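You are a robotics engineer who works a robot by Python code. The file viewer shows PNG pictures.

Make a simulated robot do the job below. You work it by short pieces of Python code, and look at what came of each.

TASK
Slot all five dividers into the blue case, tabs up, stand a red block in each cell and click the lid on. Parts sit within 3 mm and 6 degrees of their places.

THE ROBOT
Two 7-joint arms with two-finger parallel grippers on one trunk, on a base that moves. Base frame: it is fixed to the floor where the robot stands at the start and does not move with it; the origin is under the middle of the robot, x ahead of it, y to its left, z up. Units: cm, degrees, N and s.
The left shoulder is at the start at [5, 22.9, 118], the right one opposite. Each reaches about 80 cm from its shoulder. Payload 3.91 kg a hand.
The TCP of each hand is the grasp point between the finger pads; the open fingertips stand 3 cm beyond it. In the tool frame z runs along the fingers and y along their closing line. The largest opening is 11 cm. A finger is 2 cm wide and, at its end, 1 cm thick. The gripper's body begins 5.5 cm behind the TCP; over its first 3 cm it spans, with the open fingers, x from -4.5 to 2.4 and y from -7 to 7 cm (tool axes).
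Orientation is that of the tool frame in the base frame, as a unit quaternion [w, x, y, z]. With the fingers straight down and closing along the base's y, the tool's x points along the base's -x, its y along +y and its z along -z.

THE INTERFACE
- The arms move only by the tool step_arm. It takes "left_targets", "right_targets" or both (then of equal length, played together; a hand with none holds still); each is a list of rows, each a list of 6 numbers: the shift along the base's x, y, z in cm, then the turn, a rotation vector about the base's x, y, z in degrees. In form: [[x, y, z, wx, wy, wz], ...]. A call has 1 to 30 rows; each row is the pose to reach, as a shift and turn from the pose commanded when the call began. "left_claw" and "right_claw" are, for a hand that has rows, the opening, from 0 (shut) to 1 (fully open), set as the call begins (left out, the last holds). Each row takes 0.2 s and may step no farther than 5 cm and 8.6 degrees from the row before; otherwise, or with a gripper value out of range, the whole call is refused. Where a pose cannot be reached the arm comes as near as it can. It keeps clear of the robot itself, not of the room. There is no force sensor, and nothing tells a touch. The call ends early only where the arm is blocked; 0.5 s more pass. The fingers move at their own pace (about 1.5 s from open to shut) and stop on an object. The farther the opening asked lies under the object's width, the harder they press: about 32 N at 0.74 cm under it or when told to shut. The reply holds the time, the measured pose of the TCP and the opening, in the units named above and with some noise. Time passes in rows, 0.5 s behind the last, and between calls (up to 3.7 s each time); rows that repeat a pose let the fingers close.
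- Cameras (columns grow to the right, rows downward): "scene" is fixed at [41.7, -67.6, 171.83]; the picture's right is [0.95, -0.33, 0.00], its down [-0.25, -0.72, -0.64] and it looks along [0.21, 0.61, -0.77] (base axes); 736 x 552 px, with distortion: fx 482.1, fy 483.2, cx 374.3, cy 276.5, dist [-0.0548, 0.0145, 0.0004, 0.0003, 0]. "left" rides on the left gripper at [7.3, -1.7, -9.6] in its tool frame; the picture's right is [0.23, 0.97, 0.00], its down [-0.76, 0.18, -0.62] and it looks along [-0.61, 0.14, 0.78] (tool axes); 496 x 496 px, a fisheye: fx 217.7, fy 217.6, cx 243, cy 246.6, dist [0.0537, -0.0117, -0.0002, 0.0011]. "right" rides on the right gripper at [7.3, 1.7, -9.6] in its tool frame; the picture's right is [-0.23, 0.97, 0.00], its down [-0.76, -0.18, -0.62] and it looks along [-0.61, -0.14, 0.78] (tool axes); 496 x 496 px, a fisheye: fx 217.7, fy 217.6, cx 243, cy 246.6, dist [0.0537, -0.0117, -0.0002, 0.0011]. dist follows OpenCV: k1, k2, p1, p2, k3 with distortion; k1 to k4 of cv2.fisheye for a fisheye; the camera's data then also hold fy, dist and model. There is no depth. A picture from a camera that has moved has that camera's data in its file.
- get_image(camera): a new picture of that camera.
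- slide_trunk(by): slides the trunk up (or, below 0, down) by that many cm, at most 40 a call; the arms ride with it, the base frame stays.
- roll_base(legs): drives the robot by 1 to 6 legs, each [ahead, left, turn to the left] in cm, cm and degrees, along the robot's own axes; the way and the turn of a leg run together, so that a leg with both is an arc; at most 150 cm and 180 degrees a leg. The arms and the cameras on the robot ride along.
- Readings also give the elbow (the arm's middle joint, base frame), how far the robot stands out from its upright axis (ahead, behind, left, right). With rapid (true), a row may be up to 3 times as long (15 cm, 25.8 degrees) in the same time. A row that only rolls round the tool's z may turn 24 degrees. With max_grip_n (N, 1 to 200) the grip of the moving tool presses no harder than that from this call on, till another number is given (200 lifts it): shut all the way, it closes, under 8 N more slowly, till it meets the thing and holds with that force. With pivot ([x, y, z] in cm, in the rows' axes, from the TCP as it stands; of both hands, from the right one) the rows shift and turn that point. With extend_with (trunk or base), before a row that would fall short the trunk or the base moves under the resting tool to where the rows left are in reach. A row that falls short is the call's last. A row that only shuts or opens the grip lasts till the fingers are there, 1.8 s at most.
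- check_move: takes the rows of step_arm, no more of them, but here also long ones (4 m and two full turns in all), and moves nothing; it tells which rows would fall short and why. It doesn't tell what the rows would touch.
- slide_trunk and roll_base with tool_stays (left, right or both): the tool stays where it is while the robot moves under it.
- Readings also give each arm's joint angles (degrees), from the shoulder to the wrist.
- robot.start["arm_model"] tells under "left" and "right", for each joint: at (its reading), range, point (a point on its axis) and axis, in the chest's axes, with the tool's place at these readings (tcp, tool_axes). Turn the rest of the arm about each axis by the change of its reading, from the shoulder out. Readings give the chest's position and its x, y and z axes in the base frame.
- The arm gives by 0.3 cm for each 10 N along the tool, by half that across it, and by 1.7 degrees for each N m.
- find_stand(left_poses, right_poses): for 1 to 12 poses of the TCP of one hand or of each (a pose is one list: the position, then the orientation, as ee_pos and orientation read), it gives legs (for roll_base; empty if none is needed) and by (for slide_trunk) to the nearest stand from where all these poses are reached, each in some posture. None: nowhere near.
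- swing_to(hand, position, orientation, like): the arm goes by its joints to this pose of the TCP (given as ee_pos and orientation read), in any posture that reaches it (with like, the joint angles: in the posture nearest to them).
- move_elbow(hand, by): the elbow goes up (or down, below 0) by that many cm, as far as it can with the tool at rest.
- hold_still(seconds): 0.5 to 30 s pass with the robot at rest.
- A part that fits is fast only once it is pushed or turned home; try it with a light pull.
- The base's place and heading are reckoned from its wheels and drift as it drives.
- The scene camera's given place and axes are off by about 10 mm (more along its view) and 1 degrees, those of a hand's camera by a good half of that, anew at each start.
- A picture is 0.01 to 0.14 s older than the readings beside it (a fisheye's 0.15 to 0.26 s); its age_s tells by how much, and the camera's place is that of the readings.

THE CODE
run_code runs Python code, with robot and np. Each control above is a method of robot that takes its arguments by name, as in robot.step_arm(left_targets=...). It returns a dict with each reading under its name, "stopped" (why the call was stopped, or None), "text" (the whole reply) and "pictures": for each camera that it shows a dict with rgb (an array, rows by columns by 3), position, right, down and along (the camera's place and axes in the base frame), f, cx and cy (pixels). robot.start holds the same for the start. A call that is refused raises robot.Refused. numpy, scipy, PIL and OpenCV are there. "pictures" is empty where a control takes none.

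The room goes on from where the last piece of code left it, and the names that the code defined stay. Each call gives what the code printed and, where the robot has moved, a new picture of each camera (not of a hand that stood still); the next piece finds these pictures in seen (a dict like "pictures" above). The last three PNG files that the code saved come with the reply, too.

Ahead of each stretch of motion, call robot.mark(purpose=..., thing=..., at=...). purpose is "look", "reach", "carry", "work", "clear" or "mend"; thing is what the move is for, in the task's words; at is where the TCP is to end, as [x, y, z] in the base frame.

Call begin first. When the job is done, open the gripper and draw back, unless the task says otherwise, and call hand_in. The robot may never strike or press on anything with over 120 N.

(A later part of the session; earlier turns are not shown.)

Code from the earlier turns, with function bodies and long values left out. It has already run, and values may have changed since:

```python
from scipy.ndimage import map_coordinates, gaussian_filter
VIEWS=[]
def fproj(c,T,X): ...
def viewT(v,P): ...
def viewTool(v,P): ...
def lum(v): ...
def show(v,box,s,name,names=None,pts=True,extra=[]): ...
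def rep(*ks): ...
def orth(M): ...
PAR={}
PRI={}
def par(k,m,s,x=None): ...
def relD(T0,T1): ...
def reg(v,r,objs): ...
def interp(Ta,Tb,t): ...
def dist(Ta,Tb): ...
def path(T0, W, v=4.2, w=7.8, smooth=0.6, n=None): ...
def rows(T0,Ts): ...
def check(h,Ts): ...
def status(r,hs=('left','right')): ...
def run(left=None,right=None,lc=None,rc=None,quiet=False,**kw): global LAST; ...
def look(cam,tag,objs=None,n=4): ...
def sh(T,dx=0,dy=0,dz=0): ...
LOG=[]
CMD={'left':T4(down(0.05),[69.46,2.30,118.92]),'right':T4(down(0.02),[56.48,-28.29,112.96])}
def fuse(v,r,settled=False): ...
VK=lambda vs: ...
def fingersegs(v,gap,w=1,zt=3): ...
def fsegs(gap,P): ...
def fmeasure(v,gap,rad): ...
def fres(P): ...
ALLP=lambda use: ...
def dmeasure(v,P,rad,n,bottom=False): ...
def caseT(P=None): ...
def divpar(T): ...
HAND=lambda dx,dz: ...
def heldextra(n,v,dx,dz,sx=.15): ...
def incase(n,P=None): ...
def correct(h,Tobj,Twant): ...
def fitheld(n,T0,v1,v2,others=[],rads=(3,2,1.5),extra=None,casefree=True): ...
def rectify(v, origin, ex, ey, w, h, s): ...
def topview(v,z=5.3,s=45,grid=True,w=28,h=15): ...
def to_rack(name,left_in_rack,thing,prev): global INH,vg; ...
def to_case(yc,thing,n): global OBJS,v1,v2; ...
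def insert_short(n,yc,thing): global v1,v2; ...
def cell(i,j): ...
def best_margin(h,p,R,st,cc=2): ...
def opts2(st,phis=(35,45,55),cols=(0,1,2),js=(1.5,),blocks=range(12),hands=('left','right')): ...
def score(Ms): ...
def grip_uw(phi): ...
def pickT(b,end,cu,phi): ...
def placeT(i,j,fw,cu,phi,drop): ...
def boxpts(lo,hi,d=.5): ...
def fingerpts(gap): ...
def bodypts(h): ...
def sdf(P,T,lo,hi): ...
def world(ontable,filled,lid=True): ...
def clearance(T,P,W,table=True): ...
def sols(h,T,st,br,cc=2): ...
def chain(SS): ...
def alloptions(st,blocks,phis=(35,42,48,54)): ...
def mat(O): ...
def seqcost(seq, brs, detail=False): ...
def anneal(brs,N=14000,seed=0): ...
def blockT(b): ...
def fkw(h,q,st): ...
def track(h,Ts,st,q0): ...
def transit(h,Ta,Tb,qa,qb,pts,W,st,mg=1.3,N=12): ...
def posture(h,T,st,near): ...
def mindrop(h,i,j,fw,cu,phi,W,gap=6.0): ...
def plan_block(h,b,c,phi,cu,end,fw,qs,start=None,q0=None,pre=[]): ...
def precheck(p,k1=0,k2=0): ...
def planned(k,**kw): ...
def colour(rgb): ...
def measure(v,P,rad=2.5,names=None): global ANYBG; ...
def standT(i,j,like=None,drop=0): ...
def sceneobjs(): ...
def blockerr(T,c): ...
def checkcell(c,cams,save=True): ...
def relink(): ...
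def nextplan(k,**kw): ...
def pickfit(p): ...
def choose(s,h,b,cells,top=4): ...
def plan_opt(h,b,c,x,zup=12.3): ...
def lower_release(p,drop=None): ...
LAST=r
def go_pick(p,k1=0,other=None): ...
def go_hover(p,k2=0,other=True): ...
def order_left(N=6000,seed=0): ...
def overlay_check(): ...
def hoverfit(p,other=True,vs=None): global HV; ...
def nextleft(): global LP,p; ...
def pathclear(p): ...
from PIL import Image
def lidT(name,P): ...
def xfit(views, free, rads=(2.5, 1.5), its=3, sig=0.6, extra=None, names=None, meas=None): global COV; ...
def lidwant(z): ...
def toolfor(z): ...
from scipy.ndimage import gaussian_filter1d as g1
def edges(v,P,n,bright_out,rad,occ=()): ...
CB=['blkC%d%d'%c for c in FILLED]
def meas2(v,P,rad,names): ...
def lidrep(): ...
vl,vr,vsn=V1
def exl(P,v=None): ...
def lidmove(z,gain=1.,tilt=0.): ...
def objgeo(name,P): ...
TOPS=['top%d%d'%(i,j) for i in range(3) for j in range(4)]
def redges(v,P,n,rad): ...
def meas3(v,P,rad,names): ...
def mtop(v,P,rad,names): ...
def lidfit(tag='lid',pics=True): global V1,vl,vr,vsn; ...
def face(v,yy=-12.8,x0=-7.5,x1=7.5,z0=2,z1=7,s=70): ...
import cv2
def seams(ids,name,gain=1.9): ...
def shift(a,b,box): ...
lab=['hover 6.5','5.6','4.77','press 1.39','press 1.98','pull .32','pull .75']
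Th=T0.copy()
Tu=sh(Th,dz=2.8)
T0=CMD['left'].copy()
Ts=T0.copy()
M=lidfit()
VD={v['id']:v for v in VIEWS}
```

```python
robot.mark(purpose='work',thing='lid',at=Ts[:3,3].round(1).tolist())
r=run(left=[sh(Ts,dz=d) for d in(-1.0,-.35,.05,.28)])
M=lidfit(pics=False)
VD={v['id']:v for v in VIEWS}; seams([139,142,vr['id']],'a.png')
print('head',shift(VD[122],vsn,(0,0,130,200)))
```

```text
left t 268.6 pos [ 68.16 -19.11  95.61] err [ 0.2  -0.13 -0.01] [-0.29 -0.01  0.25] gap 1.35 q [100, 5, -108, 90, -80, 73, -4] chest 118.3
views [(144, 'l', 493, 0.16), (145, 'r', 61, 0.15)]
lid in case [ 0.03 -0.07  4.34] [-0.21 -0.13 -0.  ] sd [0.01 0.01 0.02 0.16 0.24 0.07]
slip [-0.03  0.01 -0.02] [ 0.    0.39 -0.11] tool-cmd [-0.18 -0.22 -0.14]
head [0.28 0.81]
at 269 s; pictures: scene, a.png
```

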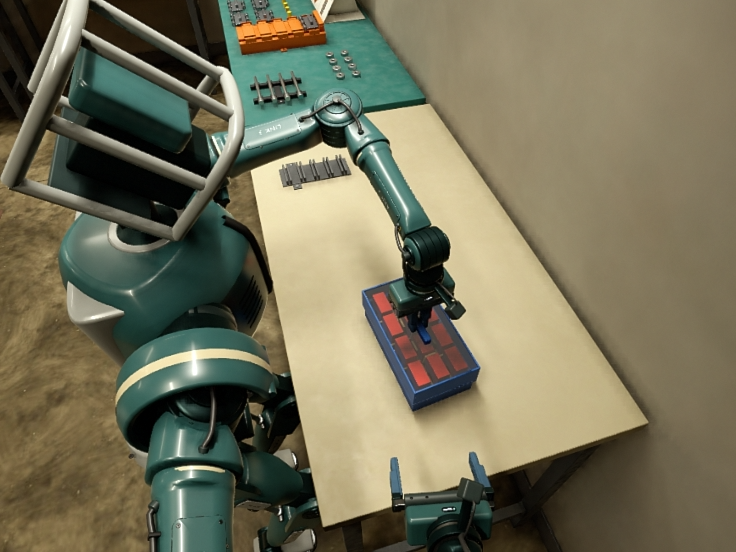

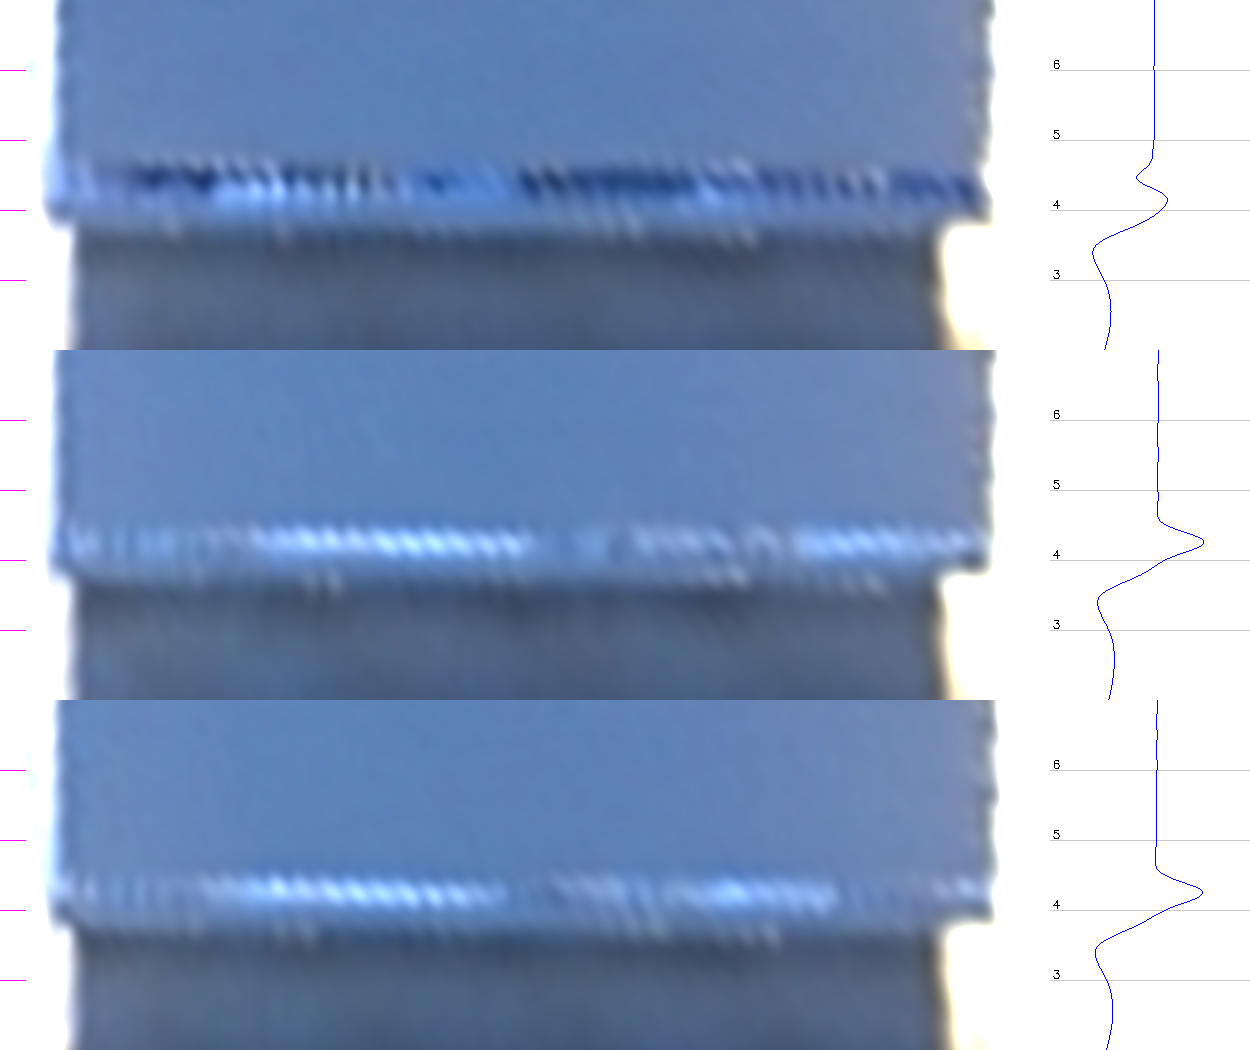

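```python
v0=look('scene','chk',['case']); print('head now',shift(VD[122],v0,(0,0,130,200)))
Tup=sh(CMD['left'],dx=-4,dy=8,dz=12)
robot.mark(purpose='clear',thing='lid',at=Tup[:3,3].round(1).tolist())
z0=viewTool(vl,PAR)[:3,3].copy(); vold=vl
r=run(left=[CMD['left']],lc=4.5/11)
vn=look('left','open',['case','lidH']+CB); kn='v%d'%vn['id']; PAR[kn][:]=PAR['v%d'%vold['id']]; PRI[kn]=(PAR[kn].copy(),np.array([.15,.15,.15,.1,.1,.1]))
xfit([vn],[kn],rads=(3,2,1.5),its=2,meas=mtop); print('hand moved by',viewTool(vn,PAR)[:3,3]-z0)
v1=look('scene','open',['case']); print('head',shift(VD[122],v1,(0,0,130,200)))
vr2=look('right','open',['case','lidH']+CB); PAR['v%d'%vr2['id']][:]=PAR['v%d'%vr['id']]; PRI['v%d'%vr2['id']]=(PAR['v%d'%vr['id']].copy(),np.array([.15,.15,.15,.1,.1,.1]))
xfit([vr2],['v%d'%vr2['id']],rads=(2,1.5),its=2,names=['case'])
VD={v['id']:v for v in VIEWS}; seams([139,vr['id'],vr2['id']],'a.png')
```

```text
head now [0.28 0.81]
left t 269.4 pos [ 68.2  -19.08  95.84] err [ 0.24 -0.1   0.22] [-0.29 -0.01  0.33] gap 4.48 q [100, 5, -108, 90, -80, 73, -4] chest 118.35
views [(148, 'l', 395, 0.16)]
hand moved by [0.05 0.13 0.14]
head [-0.08  0.11]
views [(150, 'r', 44, 0.13)]
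at 269 s; pictures: scene, left, a.png
```

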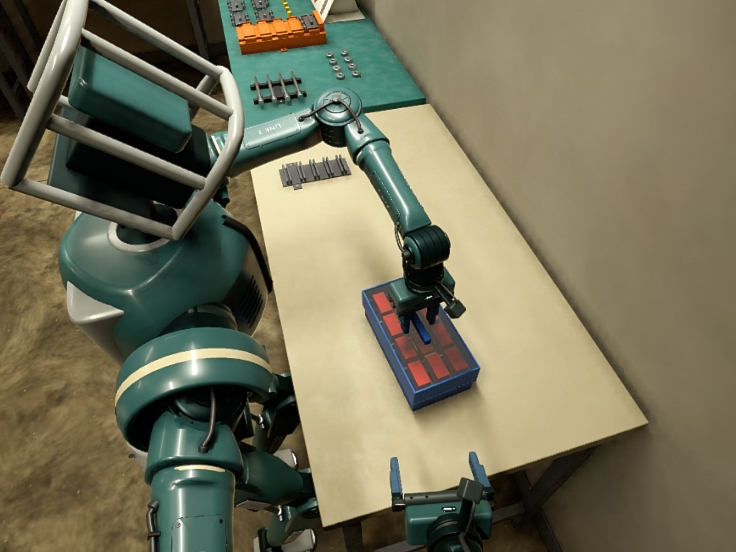

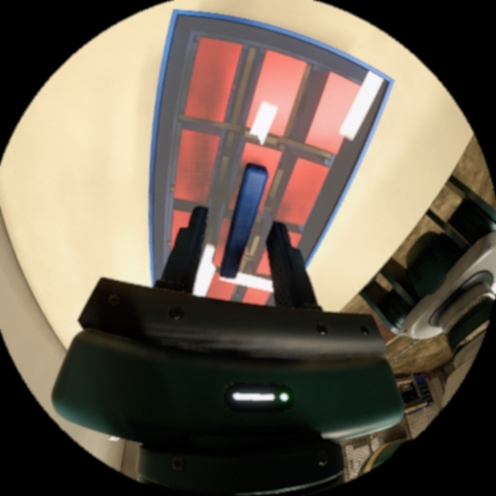

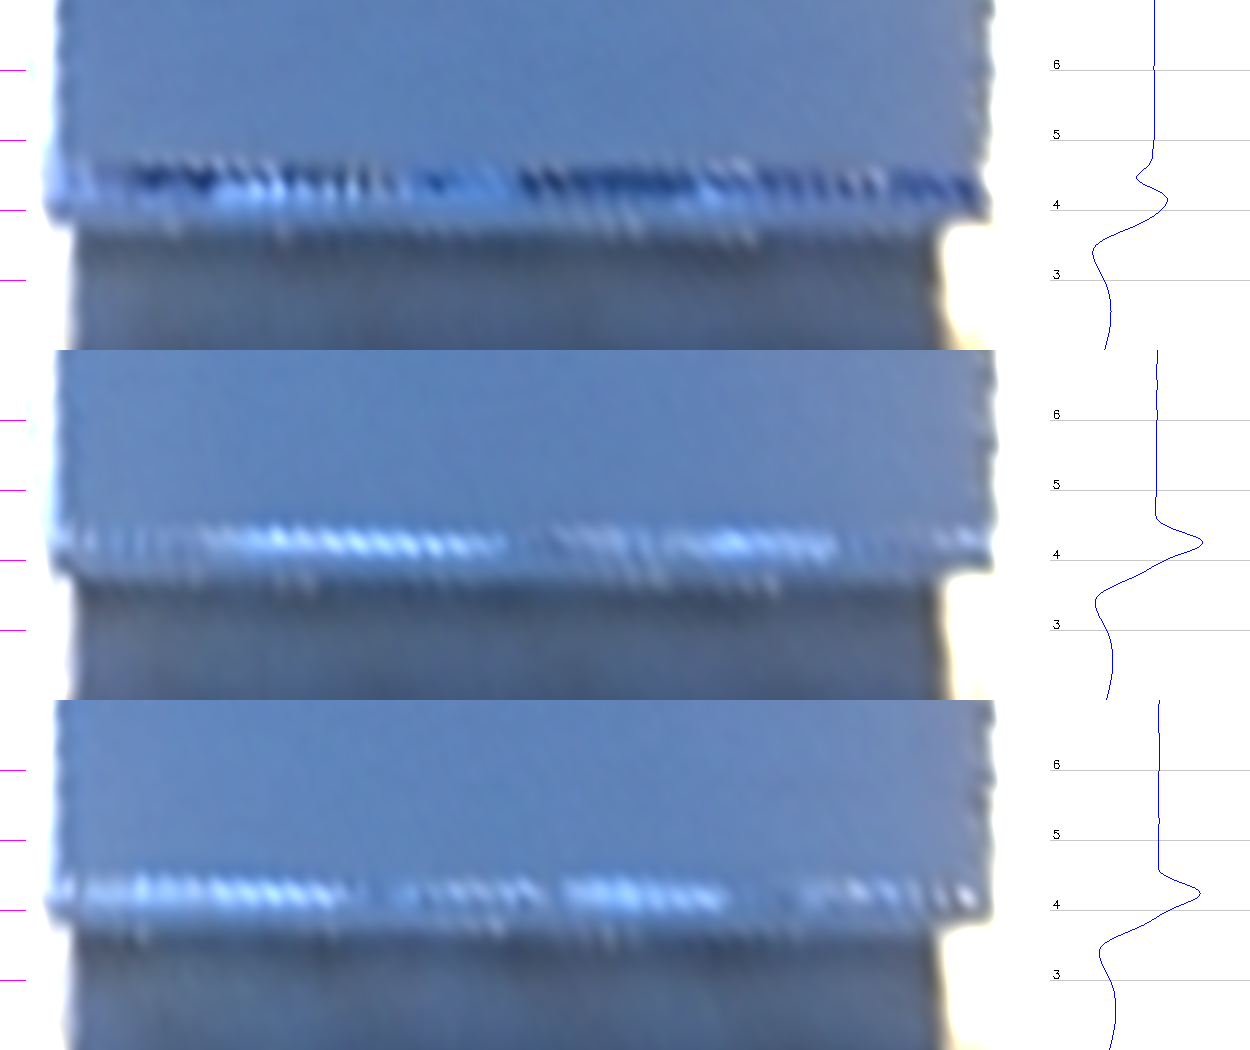

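```python
T0=CMD['left'].copy(); pp=path(T0,[(sh(T0,dz=4),2.2),(Tup,3.6)])
t=check('left',pp); print(t); assert 'every row' in t
run(left=pp,lc=1)
VF=[look(c,'final',['case','lidH']+CB) for c in('left','right','scene')]
kf='v%d'%VF[1]['id']; PAR[kf][:]=PAR['v%d'%vr2['id']]; PRI[kf]=(PAR[kf].copy(),np.array([.15,.15,.15,.1,.1,.1]))
xfit([VF[1]],[kf],rads=(2,1.5),its=2,names=['case'])
show(VF[1],(175,55,335,195),7,'a.png',names=['case','lidH'],pts=False)
Image.fromarray(VF[2]['rgb'][265:420,345:500]).resize((155*7,155*7),Image.BICUBIC).save('b.png')
Image.fromarray(VF[0]['rgb'][0:300,90:400]).resize((310*3,300*3),Image.BICUBIC).save('c.png')
print(LAST['left_finger_gap'],LAST['right_finger_gap'],LAST['right_ee_pos'])
```

```text
every row is in reach
left t 271.3 pos [ 64.19 -11.17 107.76] err [ 0.23 -0.19  0.14] [-0.3   0.16  0.25] gap 10.99 q [114, 23, -100, 108, -69, 82, -4] chest 118.3
views [(152, 'r', 48, 0.17)]
10.99 10.97 [59.08, -47.96, 98.12]
at 271 s; pictures: scene, left, a.png, b.png, c.png
```

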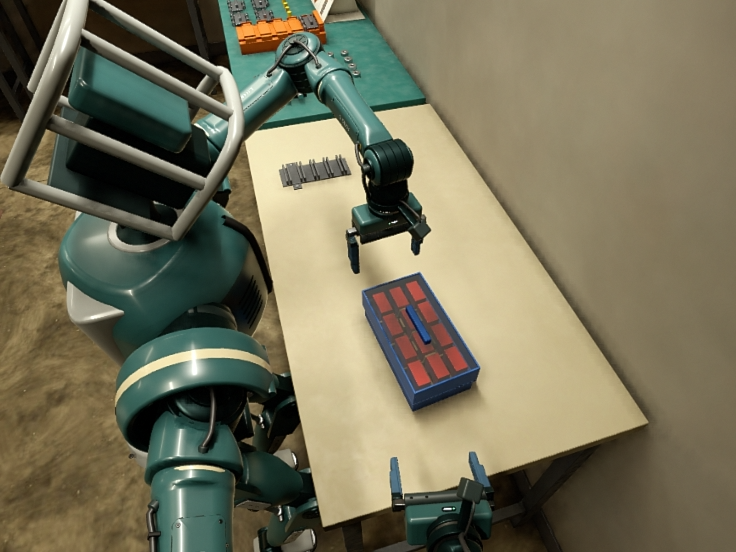

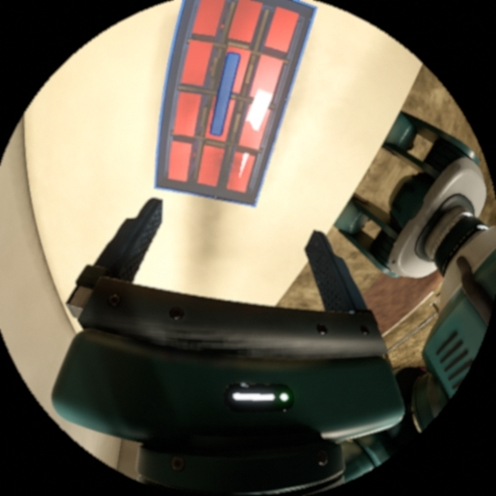

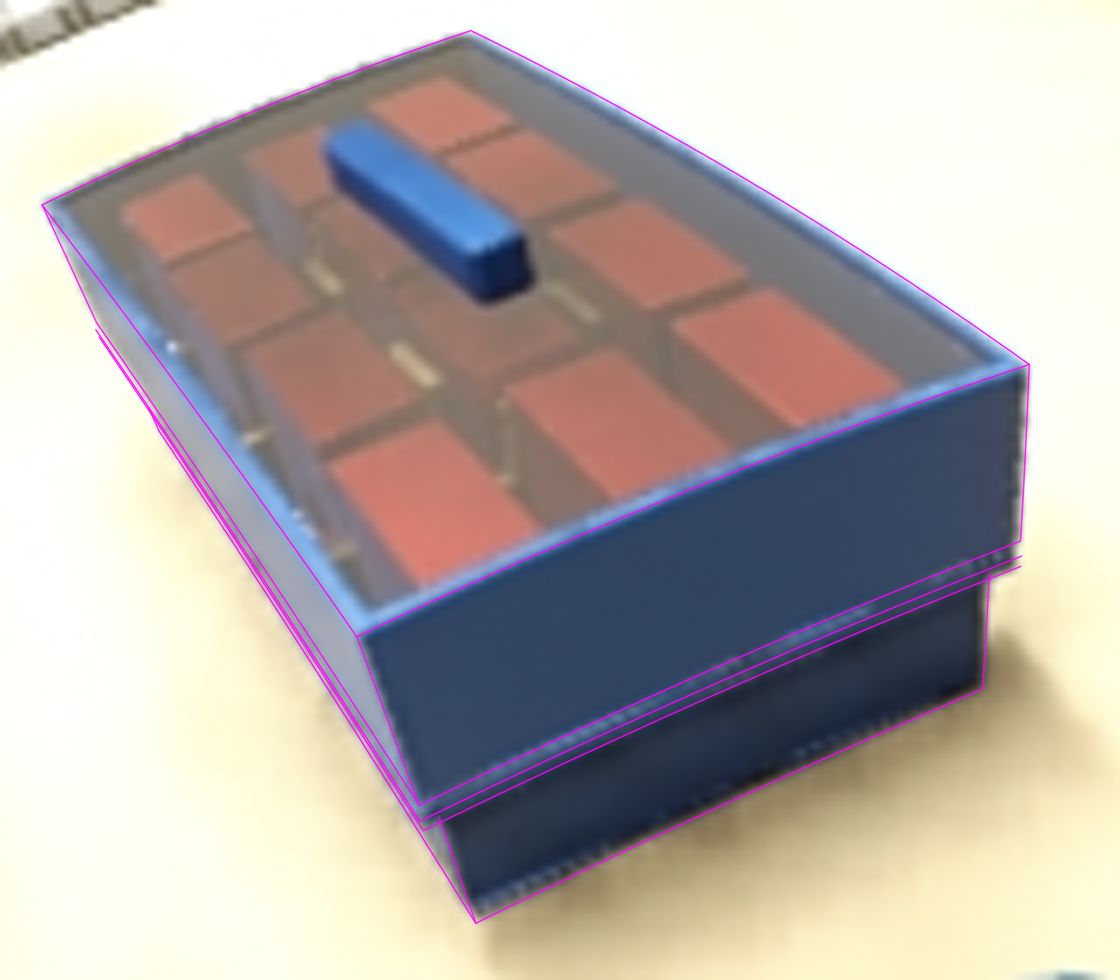

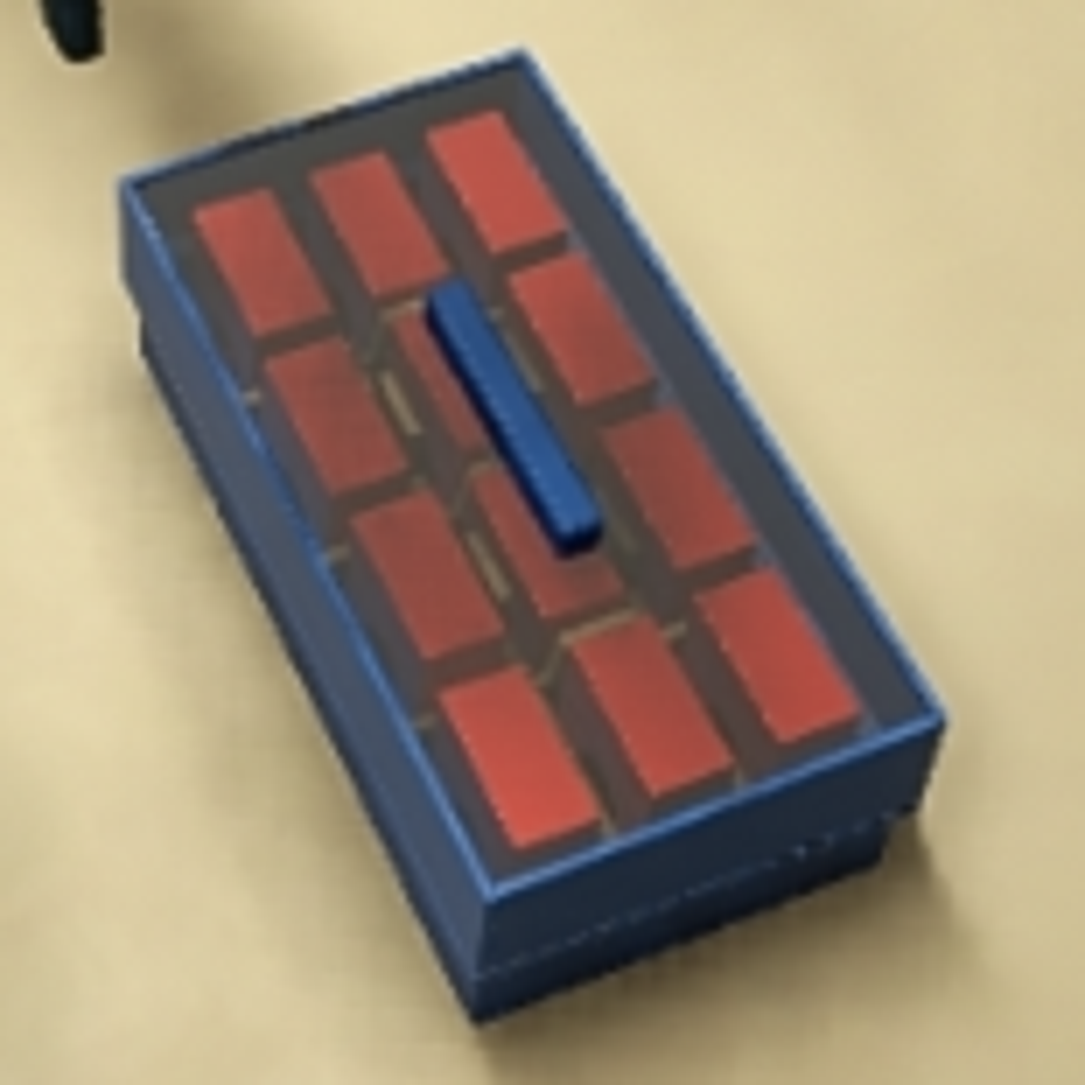

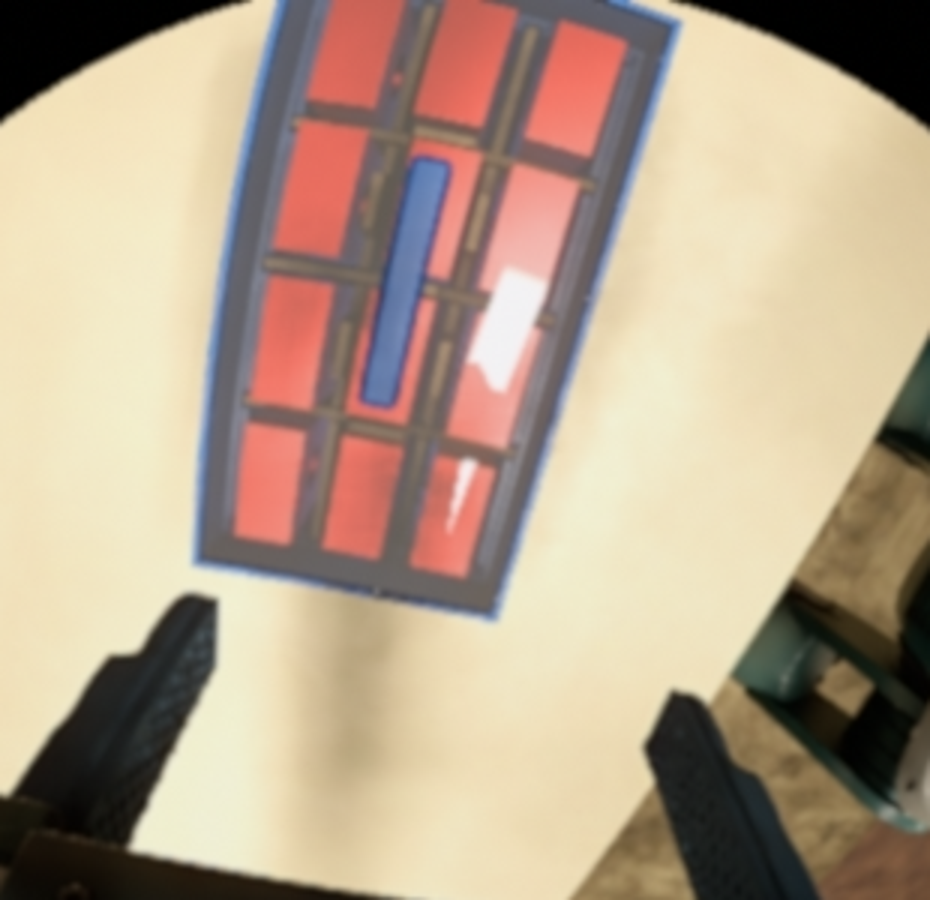

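```python
vf=VF[0]; kf='v%d'%vf['id']; PAR[kf][:]=PAR[kn]; PRI[kf]=(PAR[kf].copy(),np.array([.3,.3,.3,.15,.15,.15]))
print('lid used',np.linalg.inv(objgeo('case',PAR)[0])@lidT('lidH',PAR))
xfit([vf],[kf],rads=(4,3,2,1.5),its=2,meas=meas3)
def rectz(v,z,x0,x1,y0,y1,s):
    Tc=objgeo('case',PAR)[0]; xs=np.arange(x0,x1,1/s); ys=np.arange(y0,y1,1/s); X,Y=np.meshgrid(xs,ys)
    Pw=np.c_[X.ravel(),Y.ravel(),np.full(X.size,z)]@Tc[:3,:3].T+Tc[:3,3]; u=fproj(v,viewT(v,PAR),Pw)
    return np.stack([map_coordinates(v['rgb'][...,k].astype(np.float32),[u[:,1],u[:,0]],order=3) .reshape(X.shape) for k in range(3)],2),xs,ys
def rshow(v,z,box,s):
    im,xs,ys=rectz(v,z,*box,s); im=np.clip(im,0,255).astype(np.uint8).copy()
    for i in range(3):
        for j in range(4):
            c=np.array([(i-1)*3.9-box[0],(j-1.5)*5.9-box[2]]); cv2.rectangle(im,tuple(((c-[1.21,2.5])*s).round().astype(int).tolist()),tuple(((c+[1.21,2.5])*s).round().astype(int).tolist()),(0,255,0),1)
    return im
print('cam in case',(np.linalg.inv(objgeo('case',PAR)[0])@viewT(vf,PAR))[:3,3])
Image.fromarray(np.hstack([rshow(vf,7.9,(-7.5,7.5,-13.5,13.5),42),rshow(VD[114],7.9,(-7.5,7.5,-13.5,13.5),42)])).save('a.png')
print([(v['id'],v['cam'][0],v['tag']) for v in VIEWS if v['id']>=84])
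```

```text
lid used [[ 1.    0.   -0.    0.03]
 [-0.    1.    0.   -0.07]
 [ 0.   -0.    1.    4.34]
 [ 0.    0.    0.    1.  ]]
views [(151, 'l', 738, 0.33)]
cam in case [-1.71  0.05 34.13]
[(84, 'l', 'hoverblkH8'), (85, 'r', 'hoverblkH8'), (86, 'l', 'pick10'), (87, 'r', 'check'), (88, 's', 'check'), (89, 'l', 'hoverblkH10'), (90, 'r', 'hoverblkH10'), (91, 's', 'hv'), (92, 'l', 'pick11'), (93, 'r', 'check'), (94, 's', 'check'), (95, 'l', 'hoverblkH11'), (96, 'r', 'hoverblkH11'), (97, 'l', 'pick9'), (98, 'r', 'check'), (99, 's', 'check'), (100, 'l', 'hoverblkH9'), (101, 'r', 'hoverblkH9'), (102, 'l', 'pick7'), (103, 'r', 'check'), (104, 's', 'check'), (105, 'l', 'hoverblkH7'), (106, 'r', 'hoverblkH7'), (107, 's', 'lid'), (108, 'l', 'rim'), (109, 'r', 'rim'), (110, 'l', 'lidpick'), (111, 'r', 'check'), (112, 's', 'check'), (113, 'l', 'lidgrip'), (114, 'l', 'lidhov'), (115, 'r', 'lidhov'), (116, 's', 'lidhov'), (117, 'l', 'lid'), (118, 'r', 'lid'), (119, 's', 'lid'), (120, 'l', 'lid'), (121, 'r', 'lid'), (122, 's', 'lid'), (123, 'l', 'lid'), (124, 'r', 'lid'), (125, 's', 'lid'), (126, 'l', 'lid'), (127, 'r', 'lid'), (128, 's', 'lid'), (129, 'l', 'lid'), (130, 'r', 'lid'), (131, 's', 'lid'), (132, 'l', 'lid'), (133, 'r', 'lid'), (134, 's', 'lid'), (135, 'l', 'lid'), (136, 'r', 'lid'), (137, 's', 'lid'), (138, 'l', 'lid'), (139, 'r', 'lid'), (140, 's', 'lid'), (141, 'l', 'lid'), (142, 'r', 'lid'), (143, 's', 'lid'), (144, 'l', 'lid'), (145, 'r', 'lid'), (146, 's', 'lid'), (147, 's', 'chk'), (148, 'l', 'open'), (149, 's', 'open'), (150, 'r', 'open'), (151, 'l', 'final'), (152, 'r', 'final'), (153, 's', 'final')]
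at 271 s; pictures: a.png
```

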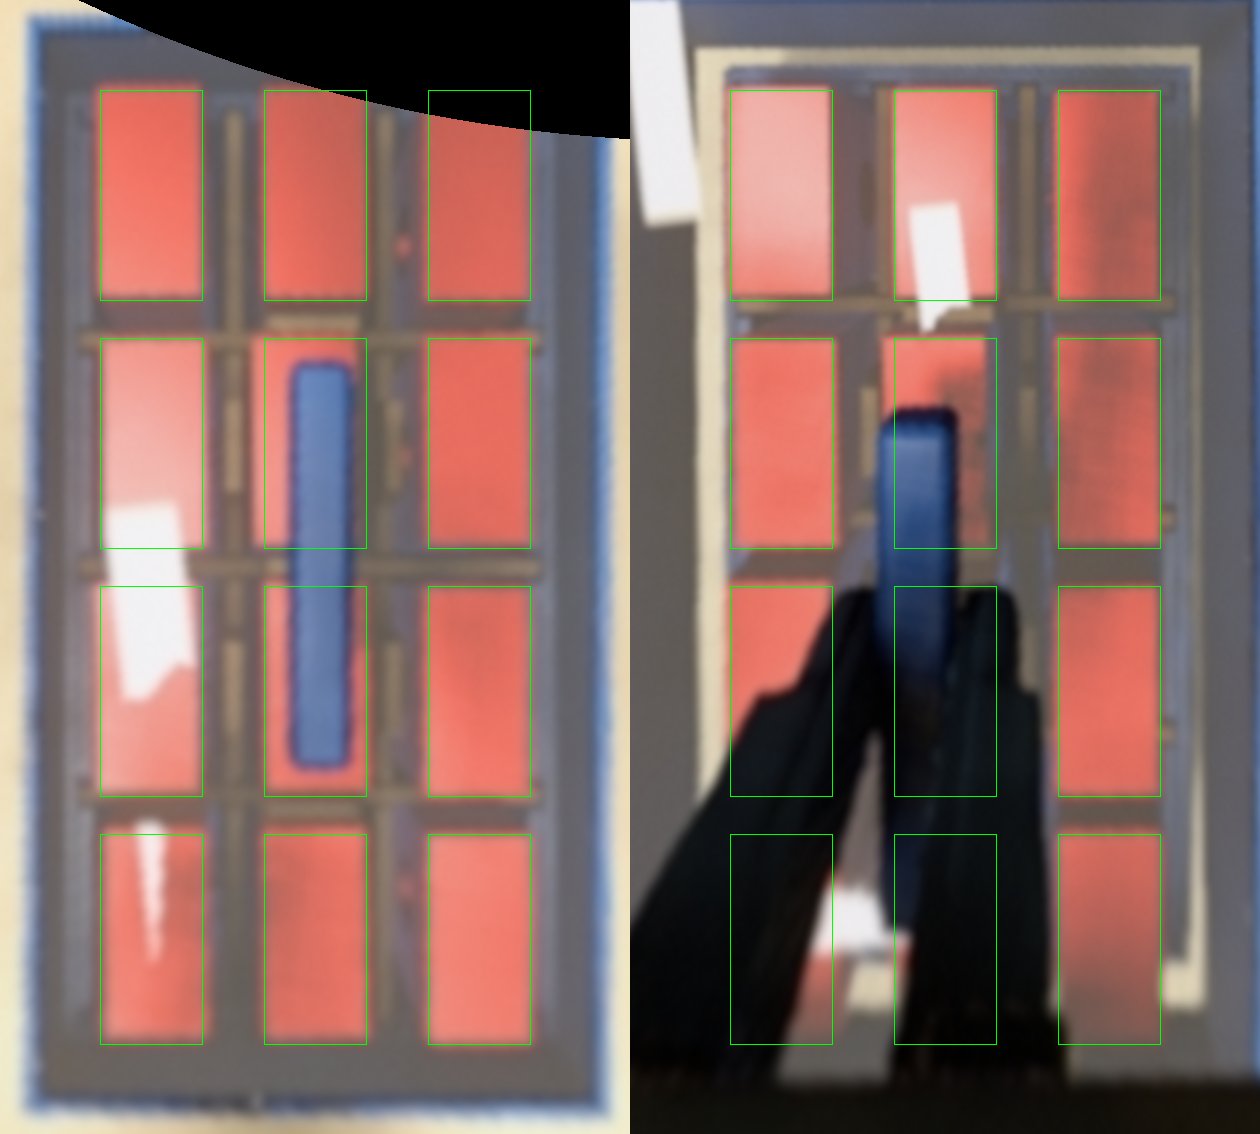

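```python
def prof(v,z,y0,y1,x0=-7.6,x1=7.6,s=100):
    im,xs,ys=rectz(v,z,x0,x1,y0,y1,s); return xs,im.mean(0)
def edge_at(xs,f,x,sg,w=.35):
    g=g1(f,5,order=1)*sg; m=np.abs(xs-x)<w; k=np.where(m)[0][g[m].argmax()]; sel=np.abs(xs-xs[k])<.12; gg=np.clip(g[sel]-g[k]*.4,0,None); return (xs[sel]*gg).sum()/gg.sum()
def ridge_at(xs,f,x,w=.3):
    g=-g1(f,9,order=2); m=np.abs(xs-x)<w; k=np.where(m)[0][g[m].argmax()]; return xs[k]
for i in(114,117,120,123,135,144,148,151):
    v=VD.get(i) or vf; out=[]
    xs,pr=prof(v,7.9,-5.3,-4.9 if i==151 else -4.2); R_=pr[:,0]
    a,b=edge_at(xs,R_,-1.46,1),edge_at(xs,R_,.96,-1); s='%d block L %.2f R %.2f w %.2f c %.3f'%(i,a,b,b-a,(a+b)/2)
    xs,pr=prof(v,7.9,-10.3,-9.3); R_=pr[:,0]; a,b=edge_at(xs,R_,-1.22,1),edge_at(xs,R_,1.2,-1); s+=' | (1,0) w %.2f c %.3f'%(b-a,(a+b)/2)
    xs,pr=prof(v,7.25,-3.7,-2.3); W_=pr[:,0]-pr[:,2]; a,b=ridge_at(xs,W_,-1.95),ridge_at(xs,W_,1.95); s+=' | tabs %.2f %.2f c %.3f'%(a,b,(a+b)/2)
    xs,pr=prof(v,5.35,-10.5,-7); W_=pr[:,0]-pr[:,2]; a,b=ridge_at(xs,W_,-1.95),ridge_at(xs,W_,1.95); s+=' | div %.2f %.2f c %.3f'%(a,b,(a+b)/2)
    print(s)
xs,pr=prof(vf,8.6,-5,-1); Y_=pr.mean(1); a,b=edge_at(xs,Y_,-6.75,-1),edge_at(xs,Y_,6.8,1); print('lid walls',a,b,(a+b)/2)
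xs,pr=prof(vf,10.1,-3,3); Y_=pr[:,2]-pr[:,0]; a,b=edge_at(xs,Y_,-.68,1),edge_at(xs,Y_,.68,-1); print('handle',a,b,(a+b)/2)
for i in(111,112,103,104):
    v=VD[i]; o=[]
    for j in range(4):
        for ii in range(3):
            y=(j-1.5)*5.9; xs,pr=prof(v,7.9,y-1.3,y+1.3); R_=pr[:,0]; x=(ii-1)*3.9+(-.2 if (ii,j)==(1,1) else 0); a,b=edge_at(xs,R_,x-1.21,1,.4),edge_at(xs,R_,x+1.21,-1,.4); o.append((a+b)/2-(ii-1)*3.9)
    print(i,v['cam'],np.array(o).reshape(4,3).T.round(2).tolist())
```

```text
114 block L -1.49 R 0.96 w 2.45 c -0.265 | (1,0) w 2.44 c -0.021 | tabs -1.94 1.99 c 0.025 | div -1.66 1.98 c 0.160
117 block L -1.49 R 0.96 w 2.45 c -0.266 | (1,0) w 2.45 c -0.022 | tabs -1.65 1.98 c 0.165 | div -1.72 1.98 c 0.130
120 block L -1.48 R 0.96 w 2.44 c -0.259 | (1,0) w 2.44 c -0.018 | tabs -2.03 1.98 c -0.025 | div -1.73 1.98 c 0.125
123 block L -1.48 R 0.96 w 2.44 c -0.261 | (1,0) w 2.45 c -0.027 | tabs -2.02 1.99 c -0.015 | div -1.74 1.98 c 0.120
135 block L -1.49 R 0.95 w 2.44 c -0.268 | (1,0) w 2.44 c -0.025 | tabs -1.65 1.98 c 0.165 | div -1.70 1.98 c 0.140
144 block L -1.48 R 0.96 w 2.44 c -0.261 | (1,0) w 2.44 c -0.024 | tabs -2.02 2.01 c -0.005 | div -1.73 1.98 c 0.125
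148 block L -1.48 R 0.96 w 2.44 c -0.263 | (1,0) w 2.45 c -0.028 | tabs -2.02 1.98 c -0.020 | div -1.74 1.98 c 0.120
151 block L -1.50 R 0.98 w 2.48 c -0.259 | (1,0) w 2.49 c -0.032 | tabs -2.00 2.06 c 0.030 | div -1.95 2.01 c 0.030
lid walls -6.519167517309361 6.528356956317092 0.004594719503865363
handle -0.700684997236901 0.629832559823717 -0.035426218706592016
111 right [[-0.03, 0.03, -0.14, -0.22], [-0.01, -0.29, 0.19, -0.24], [-0.28, -0.29, -0.02, -0.27]]
112 scene [[0.03, 0.05, -0.09, 0.07], [-0.01, -0.2, -0.02, -0.05], [-0.13, -0.14, -0.16, -0.15]]
103 right [[-0.02, -0.1, -0.14, -0.19], [-0.3, -0.29, 0.2, 0.2], [-0.29, -0.3, 0.04, 0.12]]
104 scene [[0.04, 0.04, -0.09, 0.07], [0.13, -0.19, -0.02, -0.05], [-0.13, -0.14, -0.16, -0.13]]
at 271 s; pictures: none, as the robot has not moved
```

```python
for i in(123,129,144,148,151):
    v=VD.get(i) or vf
    xs,pr=prof(v,8.6,-5.5,-3.5); C_=pr[:,2]-pr[:,0]; Y_=pr.mean(1)
    a,b=edge_at(xs,C_,-6.8,1,.25),edge_at(xs,C_,6.8,-1,.25); c,d=ridge_at(xs,C_,-6.65),ridge_at(xs,C_,6.65)
    print(i,'outer %.2f %.2f c %.3f | frame %.2f %.2f c %.3f'%(a,b,(a+b)/2,c,d,(c+d)/2))
keepT={n:PAR[n].copy() for n in TOPS}
for n in TOPS: PRI[n]=(PAR[n].copy(),np.array([.2,.2,2]))
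def mtop2(v,P,rad,names):
    out=[]
    for m in mtop(v,P,rad,names):
        ok=np.hypot(m['u'][:,0]-v['cx'],m['u'][:,1]-v['cy'])<238
        if ok.sum()>3: out.append({k:(x if k=='n' else x[ok]) for k,x in m.items()})
    return out
xfit([vf,VD[114]],TOPS,rads=(2,1.5),its=2,meas=mtop2)
for n in TOPS: d=PAR[n][:2]-[0.005,-.07]; print(n,'off mm',(d*10).round(1),'dist %.1f'%(10*np.linalg.norm(d)),'yaw %.1f'%PAR[n][2])
```

```text
123 outer -6.76 6.79 c 0.014 | frame -6.58 6.64 c 0.030
129 outer -6.77 6.79 c 0.010 | frame -6.59 6.64 c 0.025
144 outer -6.77 6.79 c 0.007 | frame -6.59 6.63 c 0.020
148 outer -6.77 6.79 c 0.010 | frame -6.58 6.63 c 0.025
151 outer -6.79 6.82 c 0.016 | frame -6.59 6.62 c 0.015
views [(151, 'l', 656, 0.16), (114, 'l', 432, 0.19)]
top00 off mm [-0.6 -0.6] dist 0.8 yaw -0.6
top01 off mm [0.9 0.6] dist 1.1 yaw -0.6
top02 off mm [-1.  -0.2] dist 1.0 yaw 0.9
top03 off mm [ 0.7 -0.5] dist 0.8 yaw -0.5
top10 off mm [-0.3 -0.2] dist 0.3 yaw -0.5
top11 off mm [-2.6 -0.1] dist 2.6 yaw -0.4
top12 off mm [ 0.3 -0.4] dist 0.5 yaw -0.1
top13 off mm [-0.2 -0.7] dist 0.7 yaw -0.7
top20 off mm [-0.8  0.5] dist 0.9 yaw -0.2
top21 off mm [-0.5 -0.3] dist 0.5 yaw -0.5
top22 off mm [-0.7  1. ] dist 1.2 yaw -0.2
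top23 off mm [0.1 0.4] dist 0.4 yaw 0.2
at 271 s; pictures: none, as the robot has not moved
```

Request:
hand_in()

```text
Handed in.
```

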